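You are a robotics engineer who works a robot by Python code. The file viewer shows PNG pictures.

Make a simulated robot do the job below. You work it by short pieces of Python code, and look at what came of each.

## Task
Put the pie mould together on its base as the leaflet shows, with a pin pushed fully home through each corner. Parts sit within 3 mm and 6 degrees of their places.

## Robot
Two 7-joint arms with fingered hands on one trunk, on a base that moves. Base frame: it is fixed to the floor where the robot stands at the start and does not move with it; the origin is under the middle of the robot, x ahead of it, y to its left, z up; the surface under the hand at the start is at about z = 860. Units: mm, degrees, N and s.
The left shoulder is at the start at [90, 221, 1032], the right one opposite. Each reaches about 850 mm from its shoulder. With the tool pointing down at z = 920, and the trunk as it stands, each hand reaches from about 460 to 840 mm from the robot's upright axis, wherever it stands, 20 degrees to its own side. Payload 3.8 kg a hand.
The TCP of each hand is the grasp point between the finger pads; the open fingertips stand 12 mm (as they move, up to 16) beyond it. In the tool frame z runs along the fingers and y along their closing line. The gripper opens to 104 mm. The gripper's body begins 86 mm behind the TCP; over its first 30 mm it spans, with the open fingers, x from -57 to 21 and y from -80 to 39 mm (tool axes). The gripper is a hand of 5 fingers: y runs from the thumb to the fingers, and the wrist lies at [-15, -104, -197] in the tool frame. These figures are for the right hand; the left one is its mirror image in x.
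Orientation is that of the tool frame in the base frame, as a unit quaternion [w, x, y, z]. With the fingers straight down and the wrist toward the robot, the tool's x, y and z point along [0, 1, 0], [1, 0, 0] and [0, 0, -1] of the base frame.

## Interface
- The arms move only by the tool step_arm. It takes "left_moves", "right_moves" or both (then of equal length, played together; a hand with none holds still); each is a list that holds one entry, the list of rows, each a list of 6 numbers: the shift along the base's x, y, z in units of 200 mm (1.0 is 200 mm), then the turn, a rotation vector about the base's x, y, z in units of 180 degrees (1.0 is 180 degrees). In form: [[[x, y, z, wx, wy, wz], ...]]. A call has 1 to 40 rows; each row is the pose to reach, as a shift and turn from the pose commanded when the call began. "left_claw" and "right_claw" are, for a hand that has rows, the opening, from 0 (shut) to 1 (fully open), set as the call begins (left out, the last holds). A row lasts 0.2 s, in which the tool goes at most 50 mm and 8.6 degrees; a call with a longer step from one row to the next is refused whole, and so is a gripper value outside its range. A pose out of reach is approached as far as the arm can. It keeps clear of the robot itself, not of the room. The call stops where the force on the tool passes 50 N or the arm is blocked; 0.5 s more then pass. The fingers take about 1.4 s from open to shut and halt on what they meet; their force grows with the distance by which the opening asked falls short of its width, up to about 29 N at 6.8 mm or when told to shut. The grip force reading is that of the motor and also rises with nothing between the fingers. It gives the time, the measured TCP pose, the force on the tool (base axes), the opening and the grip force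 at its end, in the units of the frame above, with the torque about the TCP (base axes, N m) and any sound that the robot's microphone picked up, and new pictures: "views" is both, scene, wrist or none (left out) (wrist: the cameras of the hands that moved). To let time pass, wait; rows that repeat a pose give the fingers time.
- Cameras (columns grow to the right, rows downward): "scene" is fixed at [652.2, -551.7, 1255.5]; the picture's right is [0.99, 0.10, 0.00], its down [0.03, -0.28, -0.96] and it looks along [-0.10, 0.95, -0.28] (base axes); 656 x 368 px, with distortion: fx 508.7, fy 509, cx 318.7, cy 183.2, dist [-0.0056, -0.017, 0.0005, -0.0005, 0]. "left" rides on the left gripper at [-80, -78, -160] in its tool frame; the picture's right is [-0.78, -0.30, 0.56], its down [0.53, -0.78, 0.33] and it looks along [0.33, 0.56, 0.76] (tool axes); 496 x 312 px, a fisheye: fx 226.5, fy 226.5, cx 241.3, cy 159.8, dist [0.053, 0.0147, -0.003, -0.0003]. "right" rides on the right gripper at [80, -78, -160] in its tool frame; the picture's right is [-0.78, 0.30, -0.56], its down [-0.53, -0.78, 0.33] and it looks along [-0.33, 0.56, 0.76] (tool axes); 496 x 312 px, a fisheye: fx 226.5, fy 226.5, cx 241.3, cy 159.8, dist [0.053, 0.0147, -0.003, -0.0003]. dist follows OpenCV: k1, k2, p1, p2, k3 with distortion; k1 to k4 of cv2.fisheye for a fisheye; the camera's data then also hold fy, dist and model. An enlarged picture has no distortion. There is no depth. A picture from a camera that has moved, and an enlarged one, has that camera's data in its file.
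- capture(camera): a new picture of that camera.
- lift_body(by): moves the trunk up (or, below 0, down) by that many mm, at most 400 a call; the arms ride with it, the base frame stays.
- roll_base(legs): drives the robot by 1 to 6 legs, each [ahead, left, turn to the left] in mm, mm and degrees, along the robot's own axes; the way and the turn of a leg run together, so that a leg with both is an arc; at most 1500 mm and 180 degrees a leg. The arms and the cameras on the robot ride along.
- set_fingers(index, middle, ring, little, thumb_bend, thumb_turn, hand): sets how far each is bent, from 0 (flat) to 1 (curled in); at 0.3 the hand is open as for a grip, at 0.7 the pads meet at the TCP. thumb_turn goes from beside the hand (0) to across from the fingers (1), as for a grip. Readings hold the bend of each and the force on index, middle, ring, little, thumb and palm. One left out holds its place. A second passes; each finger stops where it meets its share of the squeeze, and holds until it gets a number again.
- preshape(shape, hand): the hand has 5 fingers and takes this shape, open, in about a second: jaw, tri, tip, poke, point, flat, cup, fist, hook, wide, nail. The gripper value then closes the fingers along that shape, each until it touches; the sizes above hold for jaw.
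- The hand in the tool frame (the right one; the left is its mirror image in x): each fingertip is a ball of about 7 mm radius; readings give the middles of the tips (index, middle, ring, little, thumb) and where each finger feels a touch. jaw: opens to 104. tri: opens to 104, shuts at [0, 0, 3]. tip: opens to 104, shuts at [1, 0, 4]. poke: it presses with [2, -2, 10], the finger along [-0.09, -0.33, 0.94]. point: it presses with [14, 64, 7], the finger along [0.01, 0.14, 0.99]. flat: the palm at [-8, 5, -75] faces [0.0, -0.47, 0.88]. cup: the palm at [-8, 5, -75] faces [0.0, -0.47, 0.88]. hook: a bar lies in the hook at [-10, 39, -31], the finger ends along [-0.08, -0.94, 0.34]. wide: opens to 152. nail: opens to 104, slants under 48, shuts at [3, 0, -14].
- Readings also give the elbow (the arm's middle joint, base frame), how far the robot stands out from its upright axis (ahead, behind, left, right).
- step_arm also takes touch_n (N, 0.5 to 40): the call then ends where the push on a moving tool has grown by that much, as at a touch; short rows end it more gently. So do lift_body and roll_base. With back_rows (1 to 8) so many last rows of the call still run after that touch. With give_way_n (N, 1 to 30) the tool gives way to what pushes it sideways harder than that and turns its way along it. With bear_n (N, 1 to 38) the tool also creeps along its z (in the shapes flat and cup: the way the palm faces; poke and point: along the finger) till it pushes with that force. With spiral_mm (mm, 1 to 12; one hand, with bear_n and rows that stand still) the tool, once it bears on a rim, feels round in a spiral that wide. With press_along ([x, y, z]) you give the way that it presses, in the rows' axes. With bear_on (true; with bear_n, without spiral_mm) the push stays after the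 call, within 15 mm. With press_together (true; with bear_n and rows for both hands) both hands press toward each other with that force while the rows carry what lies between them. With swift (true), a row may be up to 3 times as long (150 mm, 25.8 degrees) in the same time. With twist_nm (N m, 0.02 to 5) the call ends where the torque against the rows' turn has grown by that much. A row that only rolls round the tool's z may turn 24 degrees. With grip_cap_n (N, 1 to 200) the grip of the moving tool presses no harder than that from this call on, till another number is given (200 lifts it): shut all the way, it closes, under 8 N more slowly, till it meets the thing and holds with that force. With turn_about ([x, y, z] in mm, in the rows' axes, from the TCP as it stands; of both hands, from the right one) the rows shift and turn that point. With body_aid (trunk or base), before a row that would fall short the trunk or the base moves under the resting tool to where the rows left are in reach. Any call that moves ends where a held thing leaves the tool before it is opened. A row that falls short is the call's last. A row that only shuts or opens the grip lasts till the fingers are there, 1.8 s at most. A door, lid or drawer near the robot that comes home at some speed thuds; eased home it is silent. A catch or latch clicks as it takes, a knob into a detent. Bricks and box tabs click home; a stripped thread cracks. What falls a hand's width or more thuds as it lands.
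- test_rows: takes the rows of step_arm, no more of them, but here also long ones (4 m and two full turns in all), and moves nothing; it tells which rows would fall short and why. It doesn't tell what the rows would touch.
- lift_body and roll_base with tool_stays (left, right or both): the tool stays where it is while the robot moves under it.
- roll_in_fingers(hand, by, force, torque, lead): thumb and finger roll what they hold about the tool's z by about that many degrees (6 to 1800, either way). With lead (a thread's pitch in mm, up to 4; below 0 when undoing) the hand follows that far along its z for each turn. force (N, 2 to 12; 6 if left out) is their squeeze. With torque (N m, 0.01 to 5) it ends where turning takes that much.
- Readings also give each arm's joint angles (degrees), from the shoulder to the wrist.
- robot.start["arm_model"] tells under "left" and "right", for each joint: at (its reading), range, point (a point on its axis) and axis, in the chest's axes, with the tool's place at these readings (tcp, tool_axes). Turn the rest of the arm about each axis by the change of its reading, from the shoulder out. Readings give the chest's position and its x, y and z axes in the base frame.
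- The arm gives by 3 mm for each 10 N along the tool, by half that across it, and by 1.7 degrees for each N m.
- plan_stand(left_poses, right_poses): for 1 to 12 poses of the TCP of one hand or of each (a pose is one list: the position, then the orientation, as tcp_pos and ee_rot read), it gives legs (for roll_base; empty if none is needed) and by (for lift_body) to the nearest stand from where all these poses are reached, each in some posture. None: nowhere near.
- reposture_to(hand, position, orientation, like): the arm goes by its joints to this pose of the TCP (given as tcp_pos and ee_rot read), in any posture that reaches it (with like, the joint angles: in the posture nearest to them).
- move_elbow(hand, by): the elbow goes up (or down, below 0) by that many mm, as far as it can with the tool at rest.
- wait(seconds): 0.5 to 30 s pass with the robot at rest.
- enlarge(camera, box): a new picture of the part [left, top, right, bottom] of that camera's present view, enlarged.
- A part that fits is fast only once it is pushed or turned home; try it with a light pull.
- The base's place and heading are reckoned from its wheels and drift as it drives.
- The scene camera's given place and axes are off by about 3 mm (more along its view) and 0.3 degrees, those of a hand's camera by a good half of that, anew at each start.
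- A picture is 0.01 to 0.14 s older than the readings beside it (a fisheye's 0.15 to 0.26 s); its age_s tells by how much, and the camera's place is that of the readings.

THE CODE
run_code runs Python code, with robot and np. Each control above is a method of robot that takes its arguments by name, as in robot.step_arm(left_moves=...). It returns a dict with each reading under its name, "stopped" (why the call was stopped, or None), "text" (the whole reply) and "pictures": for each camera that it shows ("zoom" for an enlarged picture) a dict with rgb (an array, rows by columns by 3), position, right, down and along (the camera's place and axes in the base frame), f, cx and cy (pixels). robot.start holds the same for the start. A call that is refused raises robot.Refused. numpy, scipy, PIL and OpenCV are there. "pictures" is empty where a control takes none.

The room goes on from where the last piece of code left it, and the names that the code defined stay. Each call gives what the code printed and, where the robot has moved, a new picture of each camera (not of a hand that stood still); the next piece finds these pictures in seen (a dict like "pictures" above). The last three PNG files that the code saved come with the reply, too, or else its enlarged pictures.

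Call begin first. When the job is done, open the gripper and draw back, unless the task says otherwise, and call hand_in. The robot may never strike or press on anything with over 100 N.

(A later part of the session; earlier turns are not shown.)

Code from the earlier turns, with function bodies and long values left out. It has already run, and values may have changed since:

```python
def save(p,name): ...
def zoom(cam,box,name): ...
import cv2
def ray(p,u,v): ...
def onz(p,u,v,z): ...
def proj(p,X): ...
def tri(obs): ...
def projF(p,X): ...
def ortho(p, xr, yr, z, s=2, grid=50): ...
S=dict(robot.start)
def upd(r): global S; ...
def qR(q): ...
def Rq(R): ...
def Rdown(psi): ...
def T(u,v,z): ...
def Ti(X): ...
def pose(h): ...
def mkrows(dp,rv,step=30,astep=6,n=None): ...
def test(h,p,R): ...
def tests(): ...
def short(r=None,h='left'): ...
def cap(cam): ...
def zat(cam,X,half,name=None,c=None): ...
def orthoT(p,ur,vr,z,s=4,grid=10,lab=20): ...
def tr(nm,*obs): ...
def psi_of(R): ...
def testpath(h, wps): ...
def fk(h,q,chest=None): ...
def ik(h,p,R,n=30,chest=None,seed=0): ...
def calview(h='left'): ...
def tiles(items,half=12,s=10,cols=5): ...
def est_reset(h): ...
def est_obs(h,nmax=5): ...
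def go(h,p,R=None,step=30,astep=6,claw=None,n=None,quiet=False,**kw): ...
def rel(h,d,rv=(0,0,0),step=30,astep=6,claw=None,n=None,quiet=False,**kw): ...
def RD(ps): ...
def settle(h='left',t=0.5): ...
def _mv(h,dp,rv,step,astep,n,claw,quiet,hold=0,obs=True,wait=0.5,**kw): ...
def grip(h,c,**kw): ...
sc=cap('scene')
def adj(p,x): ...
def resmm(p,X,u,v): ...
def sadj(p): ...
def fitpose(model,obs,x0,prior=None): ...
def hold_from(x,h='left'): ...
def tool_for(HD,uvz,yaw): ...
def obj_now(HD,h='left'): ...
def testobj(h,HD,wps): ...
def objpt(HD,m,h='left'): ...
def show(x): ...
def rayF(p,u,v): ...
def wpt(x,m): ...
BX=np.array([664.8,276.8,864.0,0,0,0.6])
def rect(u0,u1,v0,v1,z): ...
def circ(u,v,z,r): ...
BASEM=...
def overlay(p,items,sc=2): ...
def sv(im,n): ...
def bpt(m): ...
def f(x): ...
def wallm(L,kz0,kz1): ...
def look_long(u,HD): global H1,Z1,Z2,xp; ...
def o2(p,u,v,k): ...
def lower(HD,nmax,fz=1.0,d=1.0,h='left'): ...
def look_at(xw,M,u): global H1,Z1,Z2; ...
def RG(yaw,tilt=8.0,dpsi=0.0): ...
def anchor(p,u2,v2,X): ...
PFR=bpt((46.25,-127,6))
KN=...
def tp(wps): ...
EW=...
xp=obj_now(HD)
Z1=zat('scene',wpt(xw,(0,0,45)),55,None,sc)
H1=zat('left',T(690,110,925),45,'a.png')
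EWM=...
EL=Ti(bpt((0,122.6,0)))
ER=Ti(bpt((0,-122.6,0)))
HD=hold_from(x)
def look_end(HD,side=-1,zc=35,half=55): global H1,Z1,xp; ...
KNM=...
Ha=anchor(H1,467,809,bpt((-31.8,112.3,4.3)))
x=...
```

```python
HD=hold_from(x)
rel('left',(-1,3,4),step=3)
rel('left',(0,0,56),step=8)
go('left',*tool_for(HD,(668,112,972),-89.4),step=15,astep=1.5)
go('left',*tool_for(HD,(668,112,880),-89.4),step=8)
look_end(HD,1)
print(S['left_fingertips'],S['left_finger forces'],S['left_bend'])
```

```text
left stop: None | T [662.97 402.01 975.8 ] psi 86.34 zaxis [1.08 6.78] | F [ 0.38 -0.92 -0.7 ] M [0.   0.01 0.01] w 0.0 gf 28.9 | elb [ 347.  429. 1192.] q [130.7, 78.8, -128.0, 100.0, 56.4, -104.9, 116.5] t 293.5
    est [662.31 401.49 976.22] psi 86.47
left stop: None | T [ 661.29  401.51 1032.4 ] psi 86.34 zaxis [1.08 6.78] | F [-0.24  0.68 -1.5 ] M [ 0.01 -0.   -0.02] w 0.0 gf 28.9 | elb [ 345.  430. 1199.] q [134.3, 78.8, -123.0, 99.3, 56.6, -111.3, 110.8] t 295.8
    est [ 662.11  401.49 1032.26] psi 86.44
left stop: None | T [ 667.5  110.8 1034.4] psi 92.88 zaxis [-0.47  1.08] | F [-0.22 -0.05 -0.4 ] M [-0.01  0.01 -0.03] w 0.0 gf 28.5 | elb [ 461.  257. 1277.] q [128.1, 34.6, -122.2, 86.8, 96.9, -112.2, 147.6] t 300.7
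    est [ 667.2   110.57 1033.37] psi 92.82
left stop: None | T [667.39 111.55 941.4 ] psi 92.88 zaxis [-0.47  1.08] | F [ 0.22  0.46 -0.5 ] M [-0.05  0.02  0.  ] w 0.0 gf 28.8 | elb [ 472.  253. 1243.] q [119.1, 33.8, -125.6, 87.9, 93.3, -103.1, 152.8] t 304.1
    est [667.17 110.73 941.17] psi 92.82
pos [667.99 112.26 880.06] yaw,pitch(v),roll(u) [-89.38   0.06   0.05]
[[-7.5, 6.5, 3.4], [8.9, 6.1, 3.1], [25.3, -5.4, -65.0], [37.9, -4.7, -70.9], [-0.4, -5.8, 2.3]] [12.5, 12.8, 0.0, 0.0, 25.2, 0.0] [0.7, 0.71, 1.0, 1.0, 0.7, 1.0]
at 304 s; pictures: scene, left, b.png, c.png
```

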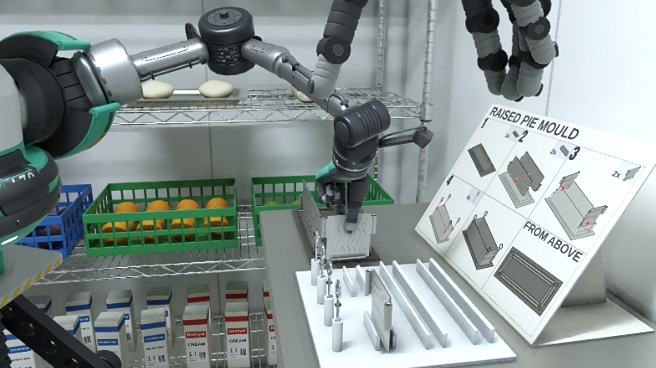

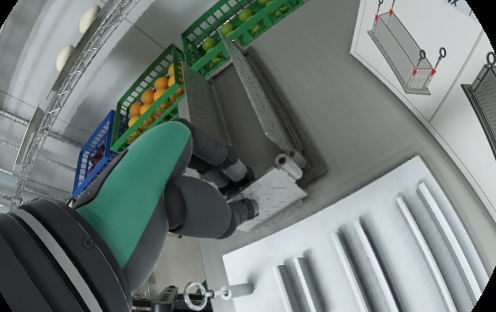

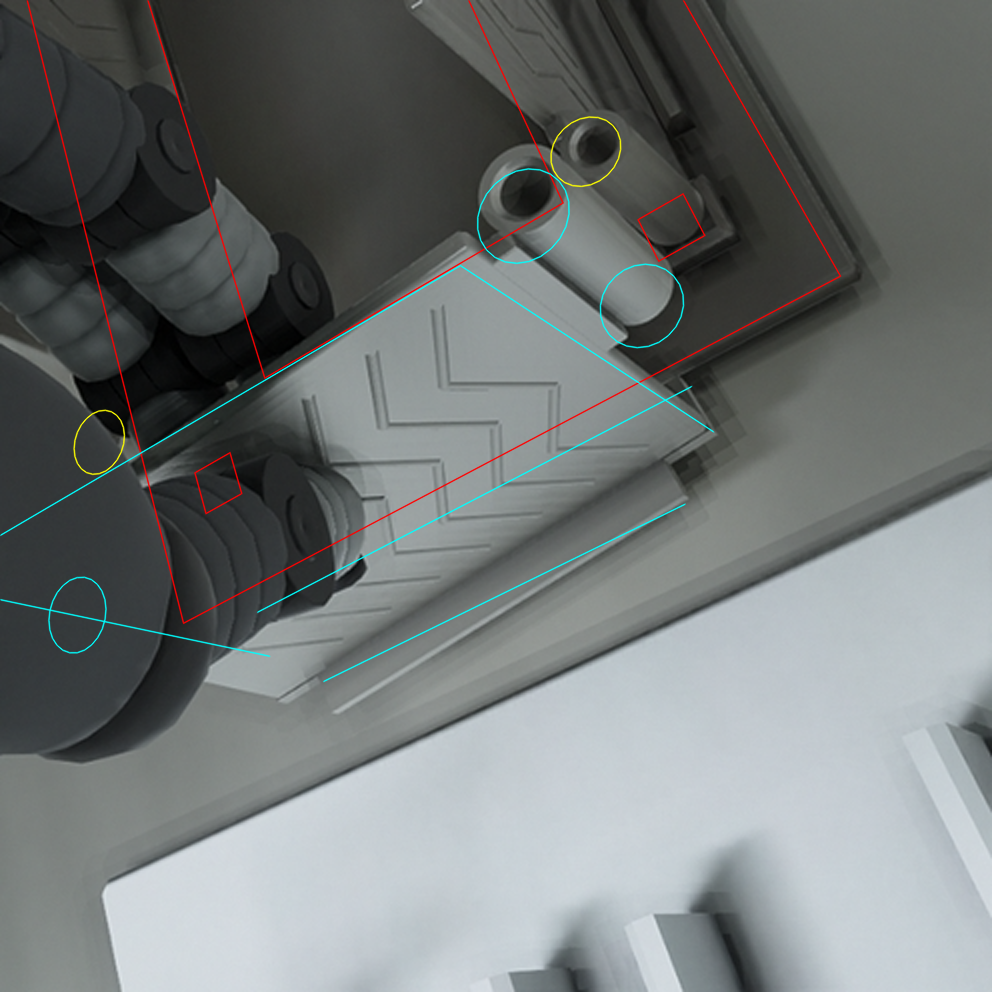

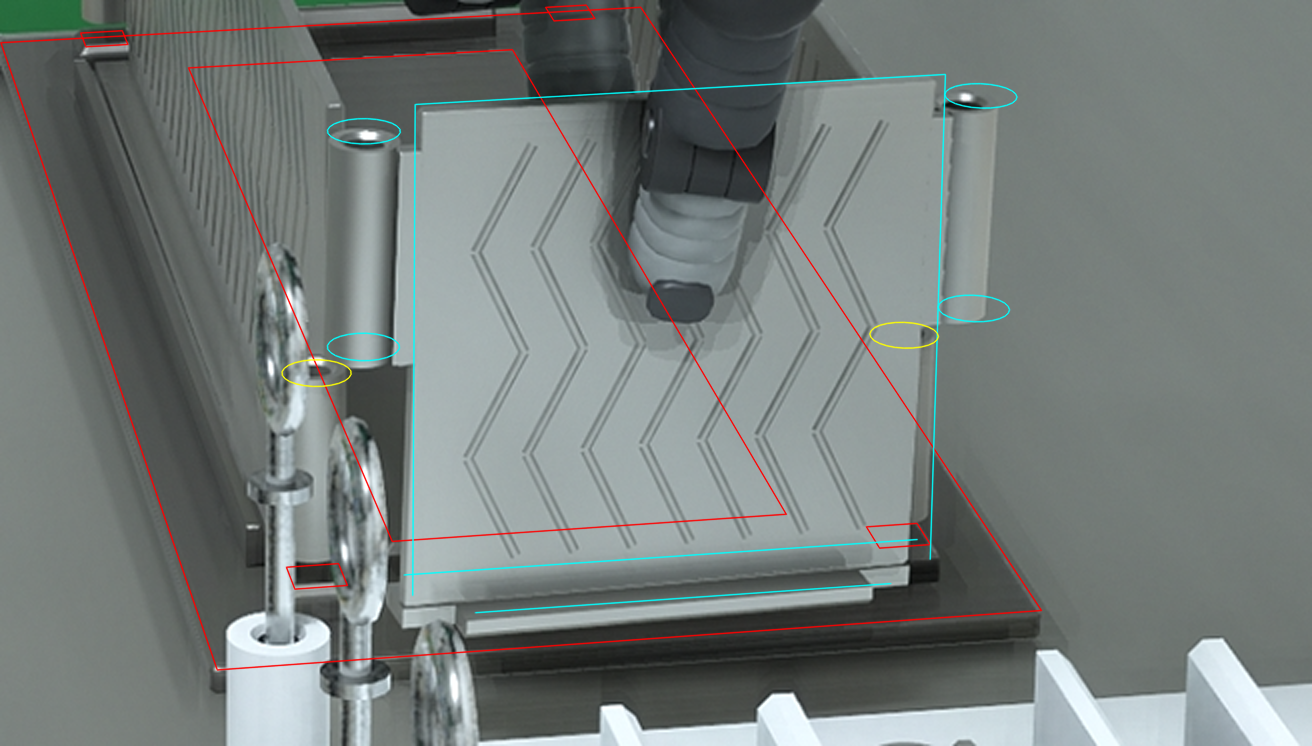

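```python
def track(n,dt,box=[255,135,325,205]):
    ims=[];ref=None
    for i in range(n):
        settle(t=dt)
        im=robot.enlarge(camera='left',box=box)['pictures']['zoom']['rgb'].astype('uint8'); ims.append(im)
        g=cv2.cvtColor(im,cv2.COLOR_RGB2GRAY)
        if ref is None: ref=g[130:330,60:260]
        m=cv2.matchTemplate(g,ref,cv2.TM_CCOEFF_NORMED); _,q,_,loc=cv2.minMaxLoc(m)
        print(i,(loc[0]-60,loc[1]-130),round(q,2),S['left_fingertips'][:2],S['left_fingertips'][4],S['left_finger forces'],S['left_gripper_width'])
    return ims
grip('left',0.0,grip_cap_n=12)
ims=track(10,2.0)
sv(np.vstack([np.hstack([cv2.resize(i,(240,240)) for i in ims[k:k+5]]) for k in (0,5)]),'a.png')
```

```text
left stop: None | T [667.39 111.55 941.4 ] psi 92.88 zaxis [-0.47  1.08] | F [ 0.26 -0.58 -1.6 ] M [ 0.03 -0.02 -0.03] w 0.0 gf 12.6 | elb [ 472.  253. 1243.] q [119.1, 33.8, -125.6, 87.9, 93.3, -103.1, 152.8] t 305.3
    est [667.17 110.73 941.17] psi 92.82
    tips [[-8.7, 7.3, 4.1], [9.9, 7.2, 4.2], [25.3, -5.4, -65.0], [37.9, -4.7, -70.9], [1.7, -5.8, 2.8]] ff [4.8, 6.6, 0.0, 0.0, 11.3, 0.0]
0 (0, 0) 1.0 [[-8.8, 7.5, 3.1], [9.9, 7.2, 4.2]] [1.7, -5.8, 2.8] [4.9, 5.7, 0.0, 0.1, 10.8, 0.1] 0.0
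1 (0, -6) 0.98 [[-8.8, 7.5, 3.1], [8.7, 6.7, 5.4]] [-0.4, -5.1, 3.2] [4.9, 5.8, 0.0, 0.1, 10.8, 0.1] 0.0
2 (-5, -23) 0.93 [[-7.9, 7.6, 4.2], [9.5, 6.9, 4.1]] [-0.4, -5.1, 3.2] [5.3, 5.4, 0.0, 0.1, 10.8, 0.1] 0.0
3 (-4, -20) 0.94 [[-7.9, 7.6, 4.2], [9.5, 6.9, 4.1]] [-0.4, -5.1, 3.2] [5.2, 5.7, 0.0, 0.1, 11.0, 0.0] 0.0
4 (-4, -20) 0.94 [[-7.9, 7.6, 4.2], [9.5, 6.9, 4.1]] [0.9, -5.7, 2.6] [5.1, 5.6, 0.0, 0.0, 10.7, 0.0] 0.0
5 (-3, -11) 0.95 [[-7.9, 7.6, 4.2], [9.5, 6.9, 4.1]] [0.7, -7.8, 2.5] [5.1, 5.7, 0.1, 0.1, 10.5, 0.0] 0.0
6 (-3, -12) 0.95 [[-7.9, 7.6, 4.2], [9.5, 6.9, 4.1]] [0.7, -5.4, 2.8] [5.3, 5.5, 0.0, 0.1, 10.9, 0.0] 0.0
7 (-3, -13) 0.95 [[-7.9, 7.6, 4.2], [9.5, 6.9, 4.1]] [0.7, -5.4, 2.8] [5.4, 5.7, 0.0, 0.0, 10.9, 0.0] 0.0
8 (-3, -13) 0.94 [[-7.9, 7.6, 4.2], [9.5, 6.9, 4.1]] [0.7, -5.4, 2.8] [5.4, 5.5, 0.0, 0.0, 10.9, 0.0] 0.0
9 (-3, -13) 0.94 [[-7.9, 7.6, 4.2], [9.5, 6.9, 4.1]] [0.7, -5.4, 2.8] [5.3, 5.6, 0.0, 0.0, 10.9, 0.0] 0.0
at 325 s; pictures: scene, a.png
```

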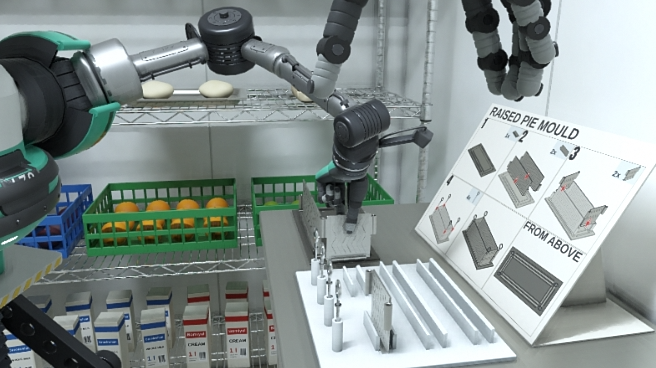

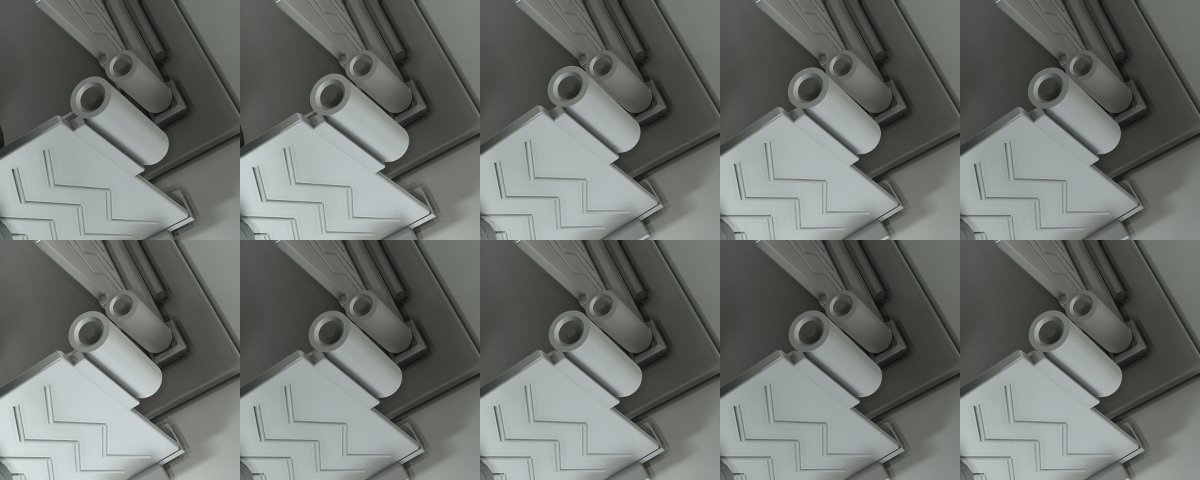

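```python
ims=track(8,2.5)
look_end(HD,1)
```

```text
0 (0, 0) 1.0 [[-7.9, 7.6, 4.2], [9.5, 6.9, 4.1]] [0.7, -5.4, 2.8] [5.4, 5.5, 0.0, 0.0, 10.9, 0.1] 0.0
1 (0, 0) 1.0 [[-7.9, 7.6, 4.2], [9.5, 6.9, 4.1]] [0.7, -5.4, 2.8] [5.4, 5.6, 0.0, 0.1, 10.9, 0.1] 0.0
2 (7, 1) 0.96 [[-8.8, 7.0, 3.3], [9.5, 6.9, 4.1]] [0.7, -5.4, 2.8] [4.9, 5.8, 0.1, 0.0, 10.8, 0.0] 0.0
3 (0, 1) 1.0 [[-7.7, 7.4, 2.2], [9.5, 6.9, 4.1]] [0.7, -5.4, 2.8] [5.4, 5.8, 0.1, 0.0, 11.2, 0.0] 0.0
4 (0, 1) 1.0 [[-7.7, 7.4, 2.2], [9.5, 6.9, 4.1]] [0.7, -5.4, 2.8] [5.4, 5.8, 0.1, 0.0, 11.2, 0.1] 0.0
5 (0, 1) 1.0 [[-7.7, 7.4, 2.2], [9.5, 6.9, 4.1]] [0.7, -5.4, 2.8] [5.4, 5.8, 0.1, 0.1, 11.1, 0.1] 0.0
6 (-2, -3) 0.99 [[-8.5, 6.8, 2.7], [9.5, 6.9, 4.1]] [0.0, -6.2, 3.2] [5.6, 6.2, 0.0, 0.0, 11.8, 0.1] 0.0
7 (-2, -3) 0.99 [[-8.5, 6.8, 2.7], [9.5, 6.9, 4.1]] [0.0, -6.2, 3.2] [5.6, 6.2, 0.0, 0.0, 11.7, 0.0] 0.0
pos [667.99 112.26 880.06] yaw,pitch(v),roll(u) [-89.38   0.06   0.05]
at 345 s; pictures: scene, b.png, c.png
```

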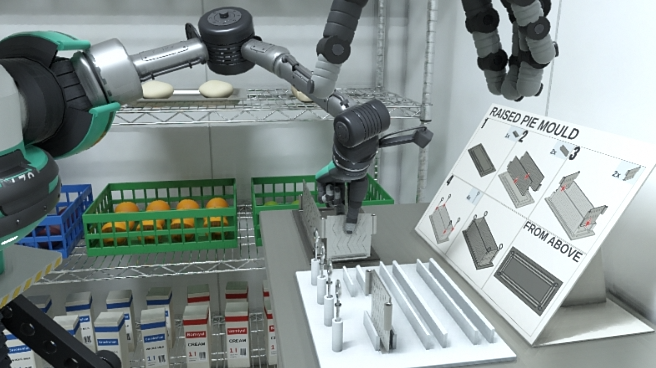

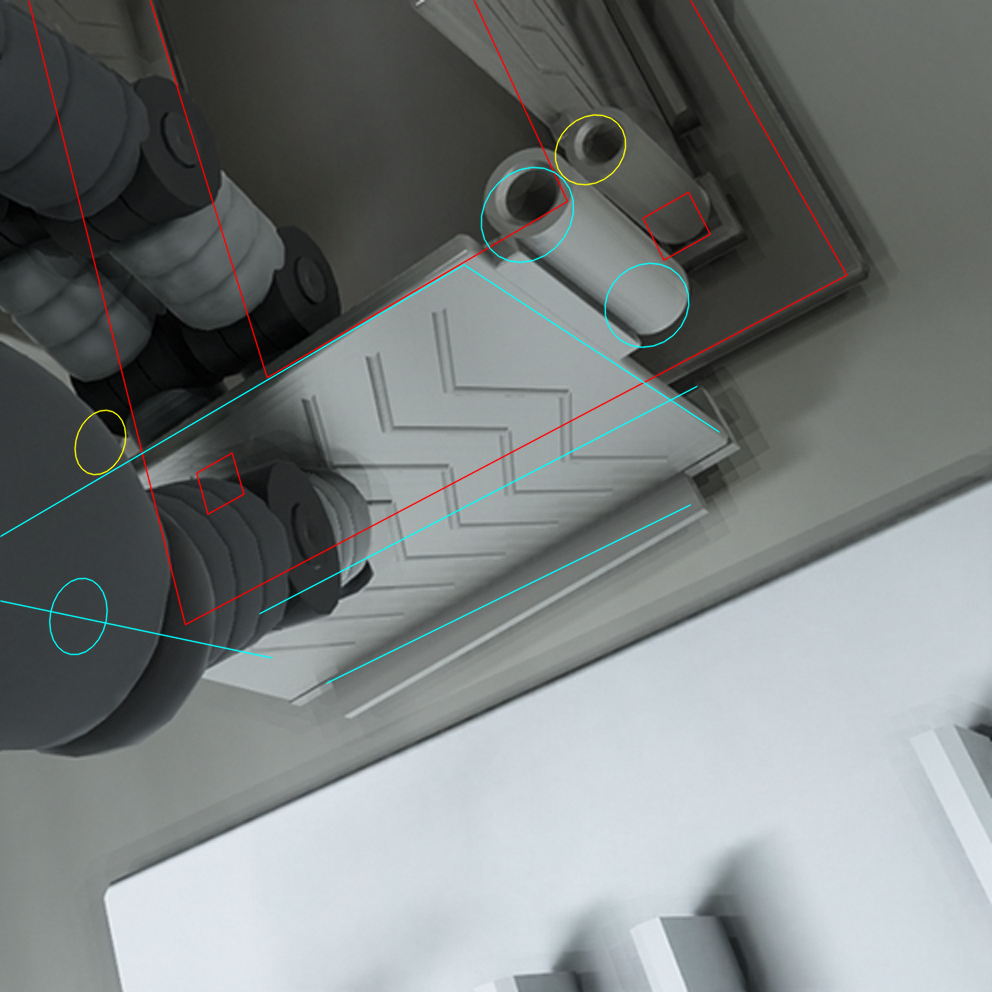

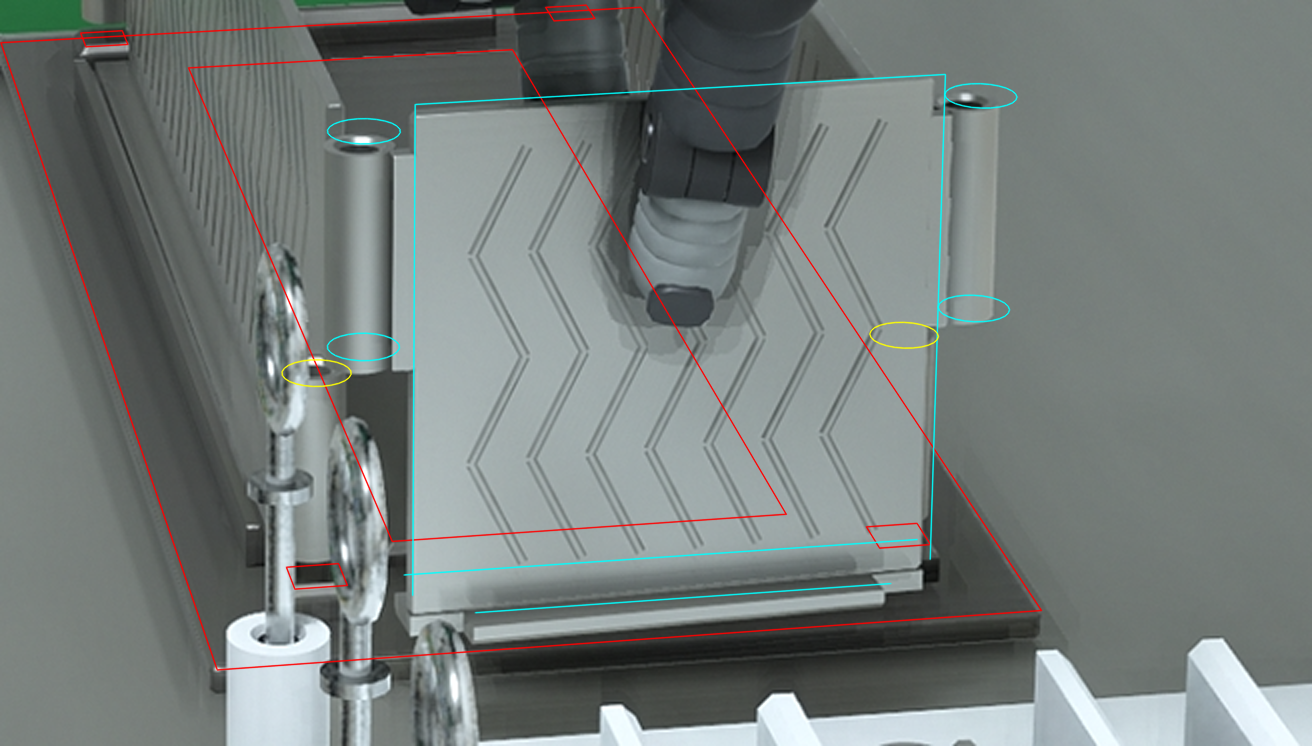

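```python
Ha=anchor(H1,691,221,PFR)
x=fitpose(EW,[o2(Z1,414,113,'tR'),o2(Z1,934,78,'tL'),o2(Z1,360,145,'kR'),o2(Z1,965,100,'kL'),o2(Z1,473,629,'fiR'),o2(Z1,884,592,'fiL'),o2(Ha,464,239,'tL'),o2(Ha,530,194,'kL'),o2(Ha,705,508,'fiL'),o2(Ha,347,715,'fiR')],xp); show(x)
HD=hold_from(x)
go('left',*tool_for(HD,(668,112,968),-89.4),step=10,astep=1)
go('left',*tool_for(HD,EL+[0,5,104],-89.4),step=15)
go('left',*tool_for(HD,EL+[0,5,85],-89.4),step=6)
look_end(HD,1,zc=25,half=62)
```

```text
anchor shift [-2.35  0.3   0.55]
pose [666.38 109.23 879.08  -2.32  -1.36 -85.06] res [[-0.3, 0.2], [-0.4, -0.2], [-0.1, -0.2], [-0.2, -0.2], [0.3, 0.1], [-0.1, -0.1], [0.9, 0.2], [0.1, -0.2], [-0.1, 0.0], [-0.1, 0.0]]
pos [666.38 109.23 879.08] yaw,pitch(v),roll(u) [-85.06   0.51  -2.4 ]
left stop: None | T [ 668.28  111.01 1031.6 ] psi 88.38 zaxis [0.32 3.08] | F [ 0.07 -0.95 -0.6 ] M [-0.02 -0.01  0.  ] w 0.0 gf 12.0 | elb [ 459.  258. 1283.] q [127.8, 34.3, -123.0, 89.2, 93.8, -111.2, 145.8] t 348.1
    est [ 668.18  110.91 1030.4 ] psi 88.49
left stop: None | T [ 663.8   402.83 1029.9 ] psi 88.38 zaxis [0.32 3.08] | F [ 0.1  -0.03 -0.3 ] M [-0.01 -0.01 -0.03] w 0.0 gf 12.0 | elb [ 347.  429. 1203.] q [139.2, 77.8, -127.8, 96.5, 61.3, -109.9, 111.4] t 353.3
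    est [ 663.7   403.19 1030.06] psi 88.49
left stop: None | T [ 663.29  402.44 1009.3 ] psi 88.38 zaxis [0.32 3.08] | F [-0.27 -0.24  0.4 ] M [ 0.   -0.03  0.01] w 0.0 gf 11.7 | elb [ 349.  431. 1196.] q [136.9, 78.4, -128.2, 97.1, 60.9, -107.9, 113.2] t 354.9
    est [ 663.6   403.11 1010.74] psi 88.49
pos [663.4  404.19 948.64] yaw,pitch(v),roll(u) [-89.42   0.04  -0.04]
at 355 s; pictures: scene, left, b.png, c.png
```

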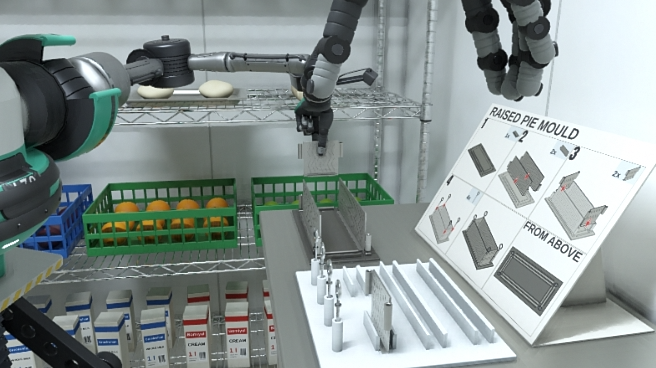

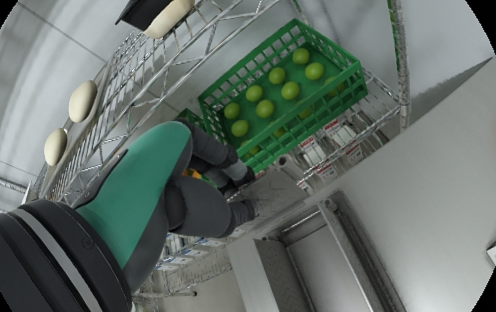

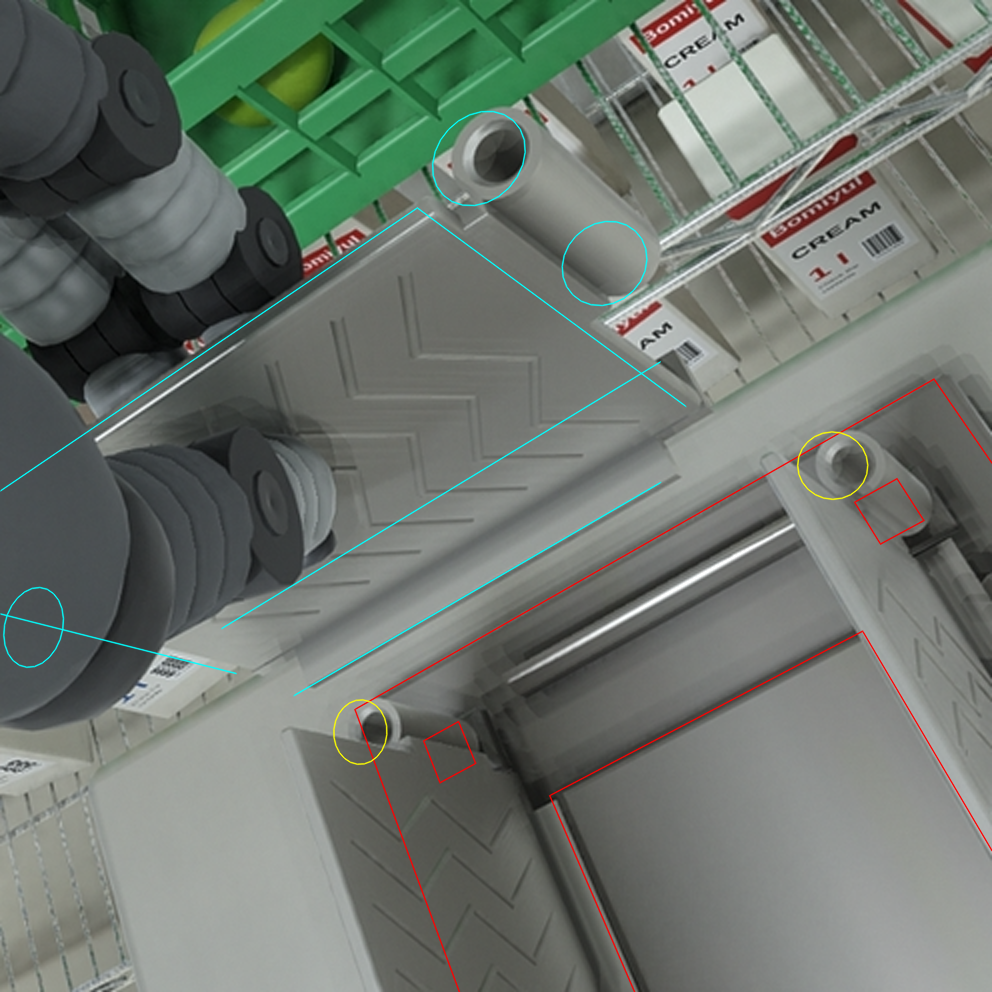

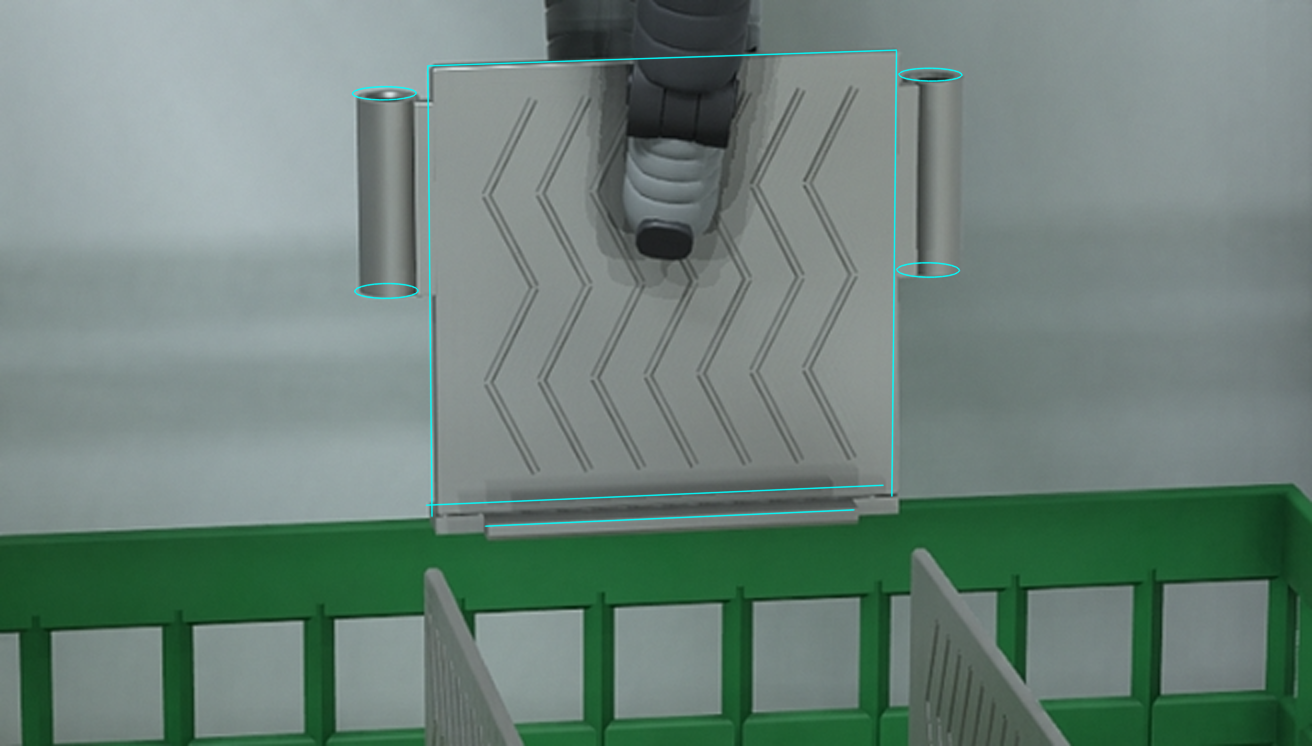

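```python
Ha=anchor(H1,560,797,bpt((-31.8,112.3,4.3)))
x=fitpose(EW,[o2(Z1,431,68,'tR'),o2(Z1,898,51,'tL'),o2(Z1,386,95,'kR'),o2(Z1,932,77,'kL'),o2(Z1,487,526,'fiR'),o2(Z1,857,511,'fiL'),o2(Ha,432,204,'tL'),o2(Ha,496,153,'kL'),o2(Ha,678,475,'fiL'),o2(Ha,312,686,'fiR')],xp); show(x)
HD=hold_from(x)
go('left',*tool_for(HD,EL+[0.4,4,82],-89.4),step=3,astep=1,wait=0)
go('left',*tool_for(HD,EL+[0.4,3,44],-89.4),step=4,touch_n=2)
look_end(HD,1,zc=25,half=62)
```

```text
anchor shift [-1.48  0.92  0.76]
pose [664.2  405.41 948.07   0.26  -0.11 -89.78] res [[-0.4, 0.0], [-0.1, -0.0], [-0.1, 0.1], [-0.1, -0.3], [0.2, 0.3], [-0.0, -0.2], [0.6, -0.2], [0.2, -0.1], [-0.1, 0.0], [-0.3, 0.1]]
pos [664.2  405.41 948.07] yaw,pitch(v),roll(u) [-89.78  -0.24   0.1 ]
left stop: None | T [ 663.5   401.67 1007.6 ] psi 88.83 zaxis [0.34 3.31] | F [ 0.06  1.43 -0.7 ] M [0.01 0.02 0.02] w 0.0 gf 11.9 | elb [ 347.  426. 1199.] q [136.5, 78.1, -128.2, 96.9, 61.2, -108.0, 113.9] t 355.6
    est [ 663.57  401.29 1008.47] psi 88.84
left stop: None | T [663.86 400.64 969.7 ] psi 88.72 zaxis [0.34 3.31] | F [ 0.03  0.51 -0.8 ] M [0.01 0.02 0.02] w 0.0 gf 12.4 | elb [ 350.  430. 1192.] q [131.8, 78.1, -128.9, 97.3, 60.8, -103.9, 117.4] t 358.6
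    est [663.65 400.28 970.49] psi 88.82
pos [664.   402.52 907.81] yaw,pitch(v),roll(u) [-89.43  -0.02   0.04]
at 359 s; pictures: scene, left, b.png, c.png
```

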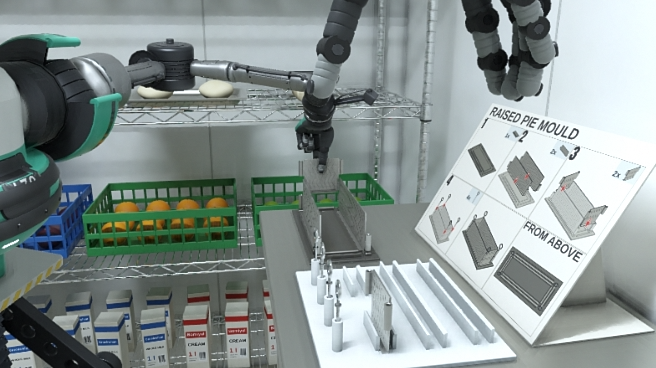

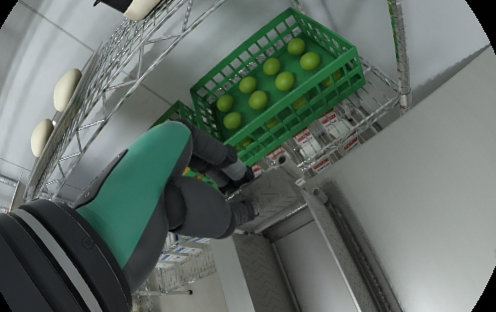

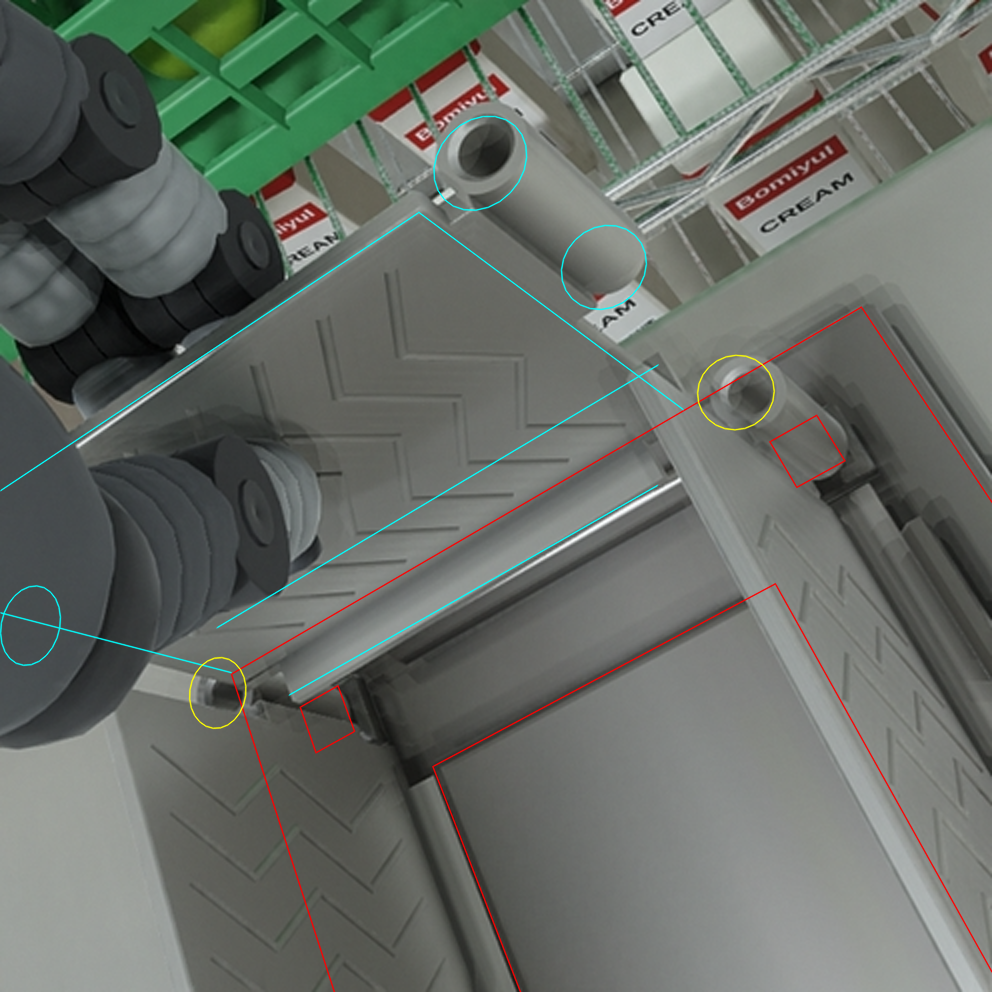

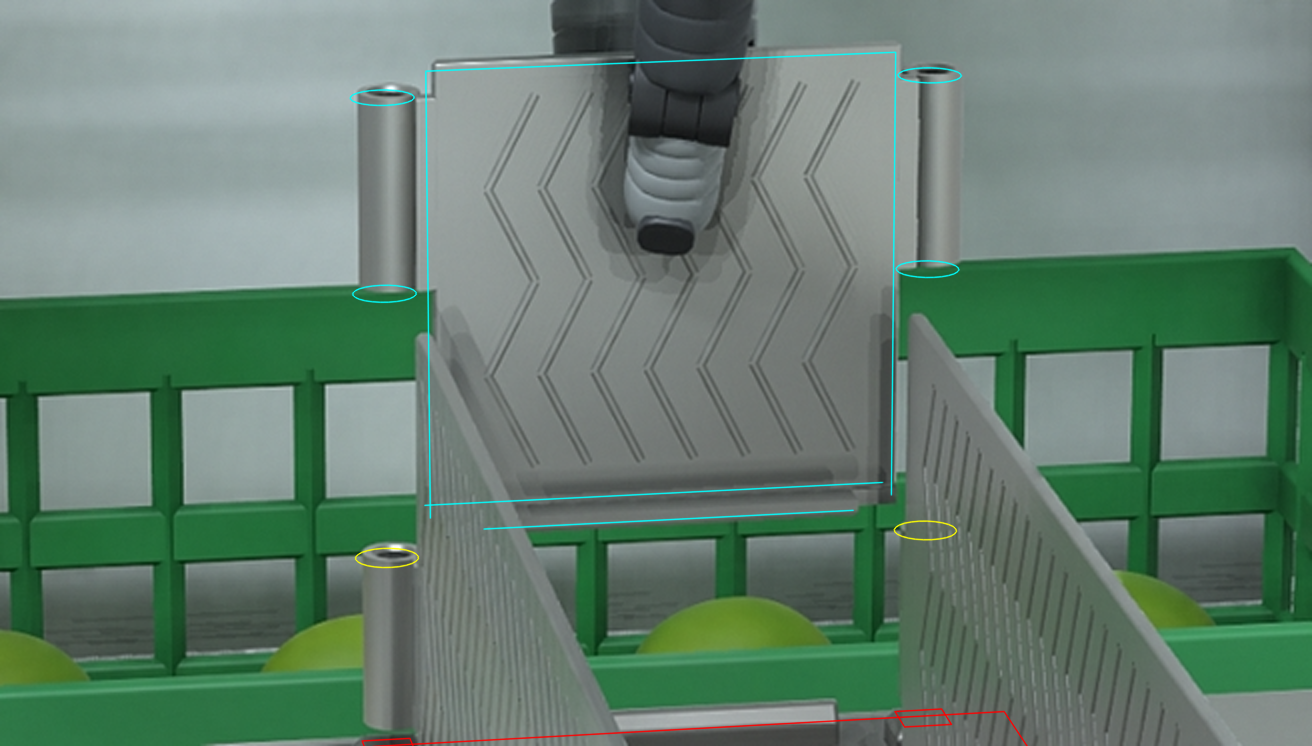

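```python
rel('left',(-0.2,-0.8,0),n=1,obs=False,wait=0,quiet=True)
lower(HD,5,fz=0.8,d=2.0)
if Ti(S['left_force'])[2]<0.8:
    rel('left',(0,0,-22),step=3,touch_n=1.5)
look_end(HD,1,zc=35,half=62)
```

```text
0 [663.8  401.72 905.81] [ 0.7  -0.08 -0.5 ] [-0.02 -0.    0.01] None
1 [663.8  401.72 903.81] [ 0.   0.  -0.5] [-0.01  0.01 -0.02] None
2 [663.8  401.72 901.81] [-0.09  0.85 -0.6 ] [-0.03 -0.   -0.01] None
3 [663.8  401.72 899.81] [ 0.27 -0.17 -0.6 ] [-0.02 -0.01  0.03] None
4 [663.8  401.72 897.81] [ 0.48 -0.54 -0.4 ] [ 0.   -0.03  0.  ] None
left stop: None | T [664.78 400.2  939.8 ] psi 88.72 zaxis [0.34 3.31] | F [-0.27 -0.24 -0.7 ] M [-0.03 -0.04  0.  ] w 0.0 gf 12.0 | elb [ 352.  428. 1187.] q [127.8, 77.8, -129.4, 97.2, 60.3, -100.4, 120.2] t 366.8
    est [663.71 399.63 938.75] psi 88.80
pos [664.08 401.9  876.07] yaw,pitch(v),roll(u) [-89.45  -0.04   0.06]
at 367 s; pictures: scene, left, b.png, c.png
```

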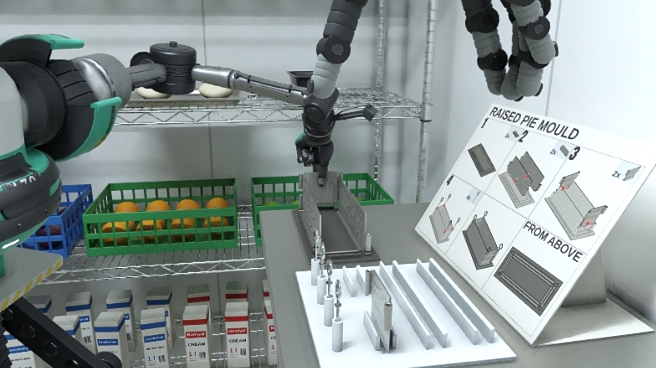

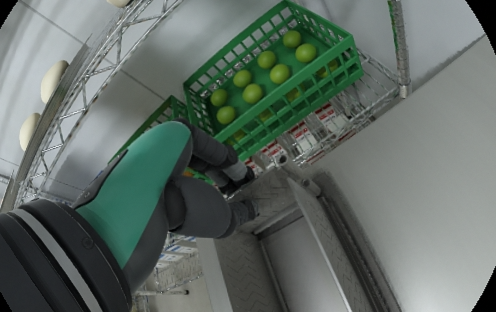

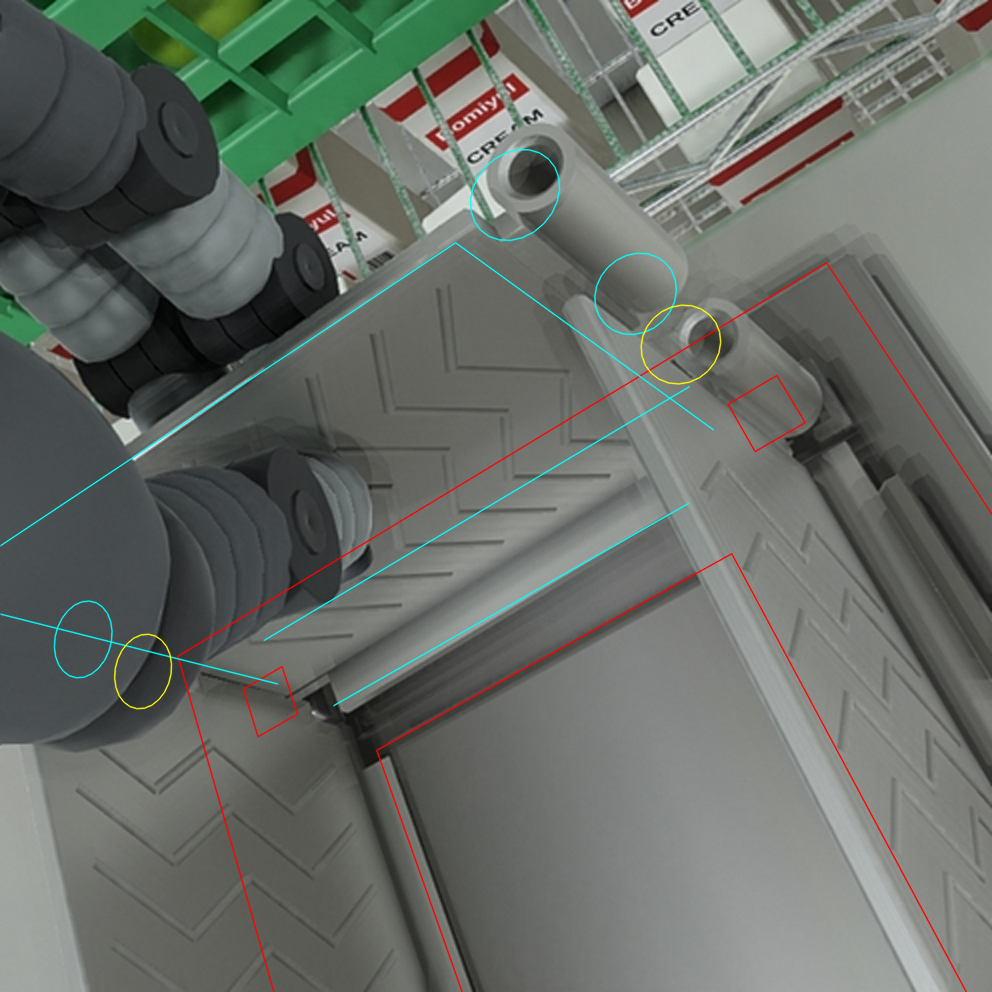

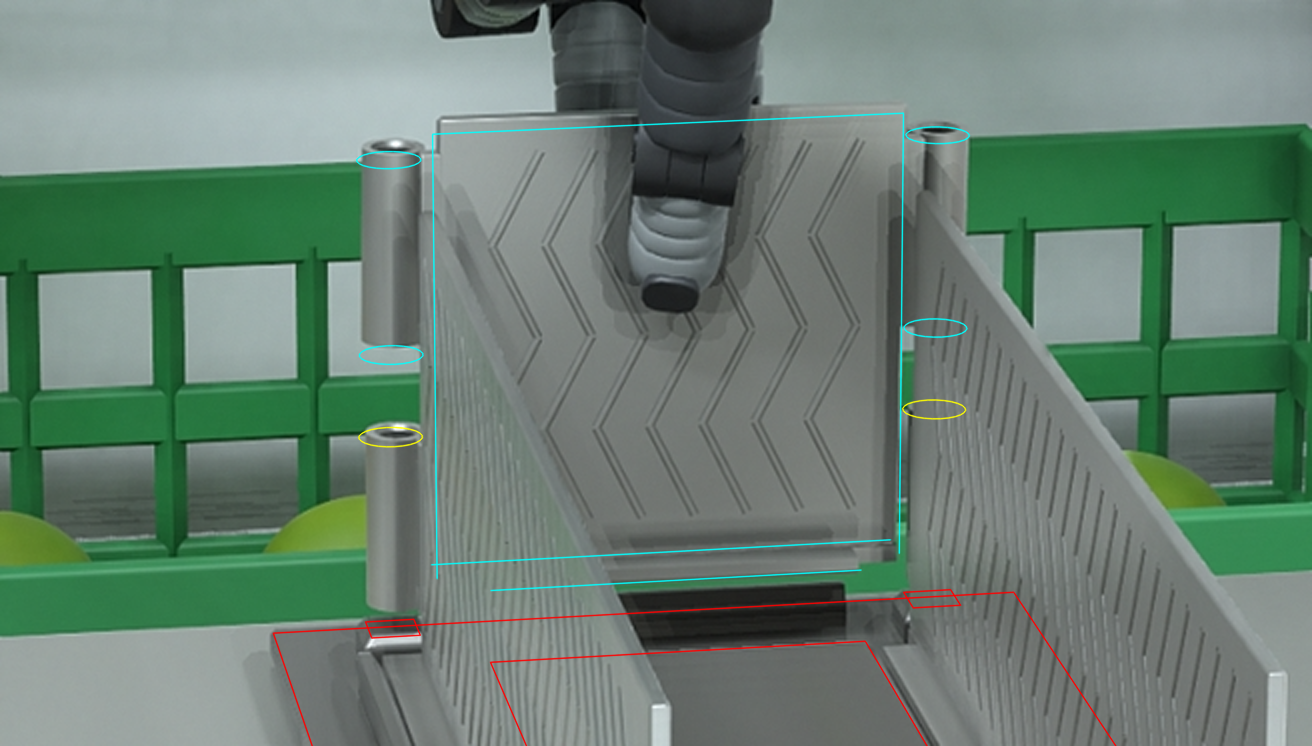

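```python
Ha=anchor(H1,392,754,bpt((-31.8,112.3,4.3)))
print('lower FL',Ti(onz(Ha,707/2,331/2,904))-KN['FL'])
x=fitpose(EW,[o2(Z1,440,117,'tR'),o2(Z1,906,104,'tL'),o2(Z1,392,147,'kR'),o2(Z1,937,130,'kL'),o2(Z1,857,560,'fiL'),o2(Ha,528,167,'kL'),o2(Ha,346,711,'fiR')],xp); show(x)
```

```text
anchor shift [-1.72  1.29  1.25]
lower FL [1.97 1.28 0.2 ]
pose [663.65 402.44 877.35  -1.82  -0.01 -87.19] res [[-0.2, 0.5], [-0.1, 0.0], [0.3, -0.1], [0.1, -0.4], [0.2, 0.3], [0.0, -0.1], [-0.5, 0.1]]
pos [663.65 402.44 877.35] yaw,pitch(v),roll(u) [-87.19   1.13  -1.21]
at 367 s; pictures: none, as the robot has not moved
```

```python
Hb=anchor(H1,707,331,T(*(KN['FL']+[0.5,0.3,0])))
x=fitpose(EW,[o2(Z1,440,117,'tR'),o2(Z1,906,104,'tL'),o2(Z1,392,147,'kR'),o2(Z1,937,130,'kL'),o2(Z1,857,560,'fiL'),o2(Hb,528,167,'kL'),o2(Ha,346,711,'fiR')],xp); show(x)
HD=hold_from(x)
go('left',*tool_for(HD,EL+[0.3,0.6,9],-89.4),step=1.5,astep=0.6)
look_end(HD,1,zc=35,half=62)
```

```text
anchor shift [-3.22  0.38  0.69]
pose [663.51 402.31 877.75  -0.67   0.76 -87.46] res [[-0.4, 0.7], [-0.1, -0.0], [0.1, 0.0], [0.1, -0.6], [0.1, 0.1], [0.8, -0.4], [-0.7, 0.2]]
pos [663.51 402.31 877.75] yaw,pitch(v),roll(u) [-87.46   0.92   0.04]
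left stop: None | T [663.47 397.54 934.3 ] psi 87.13 zaxis [1.15 2.95] | F [ 0.92  0.38 -1.1 ] M [-0.02 -0.01 -0.01] w 0.0 gf 11.9 | elb [ 347.  430. 1179.] q [127.9, 79.5, -129.0, 99.4, 58.6, -99.7, 119.8] t 368.5
    est [663.06 397.41 934.06] psi 86.96
pos [663.89 399.99 873.06] yaw,pitch(v),roll(u) [-89.36   0.03  -0.03]
at 369 s; pictures: scene, left, b.png, c.png
```

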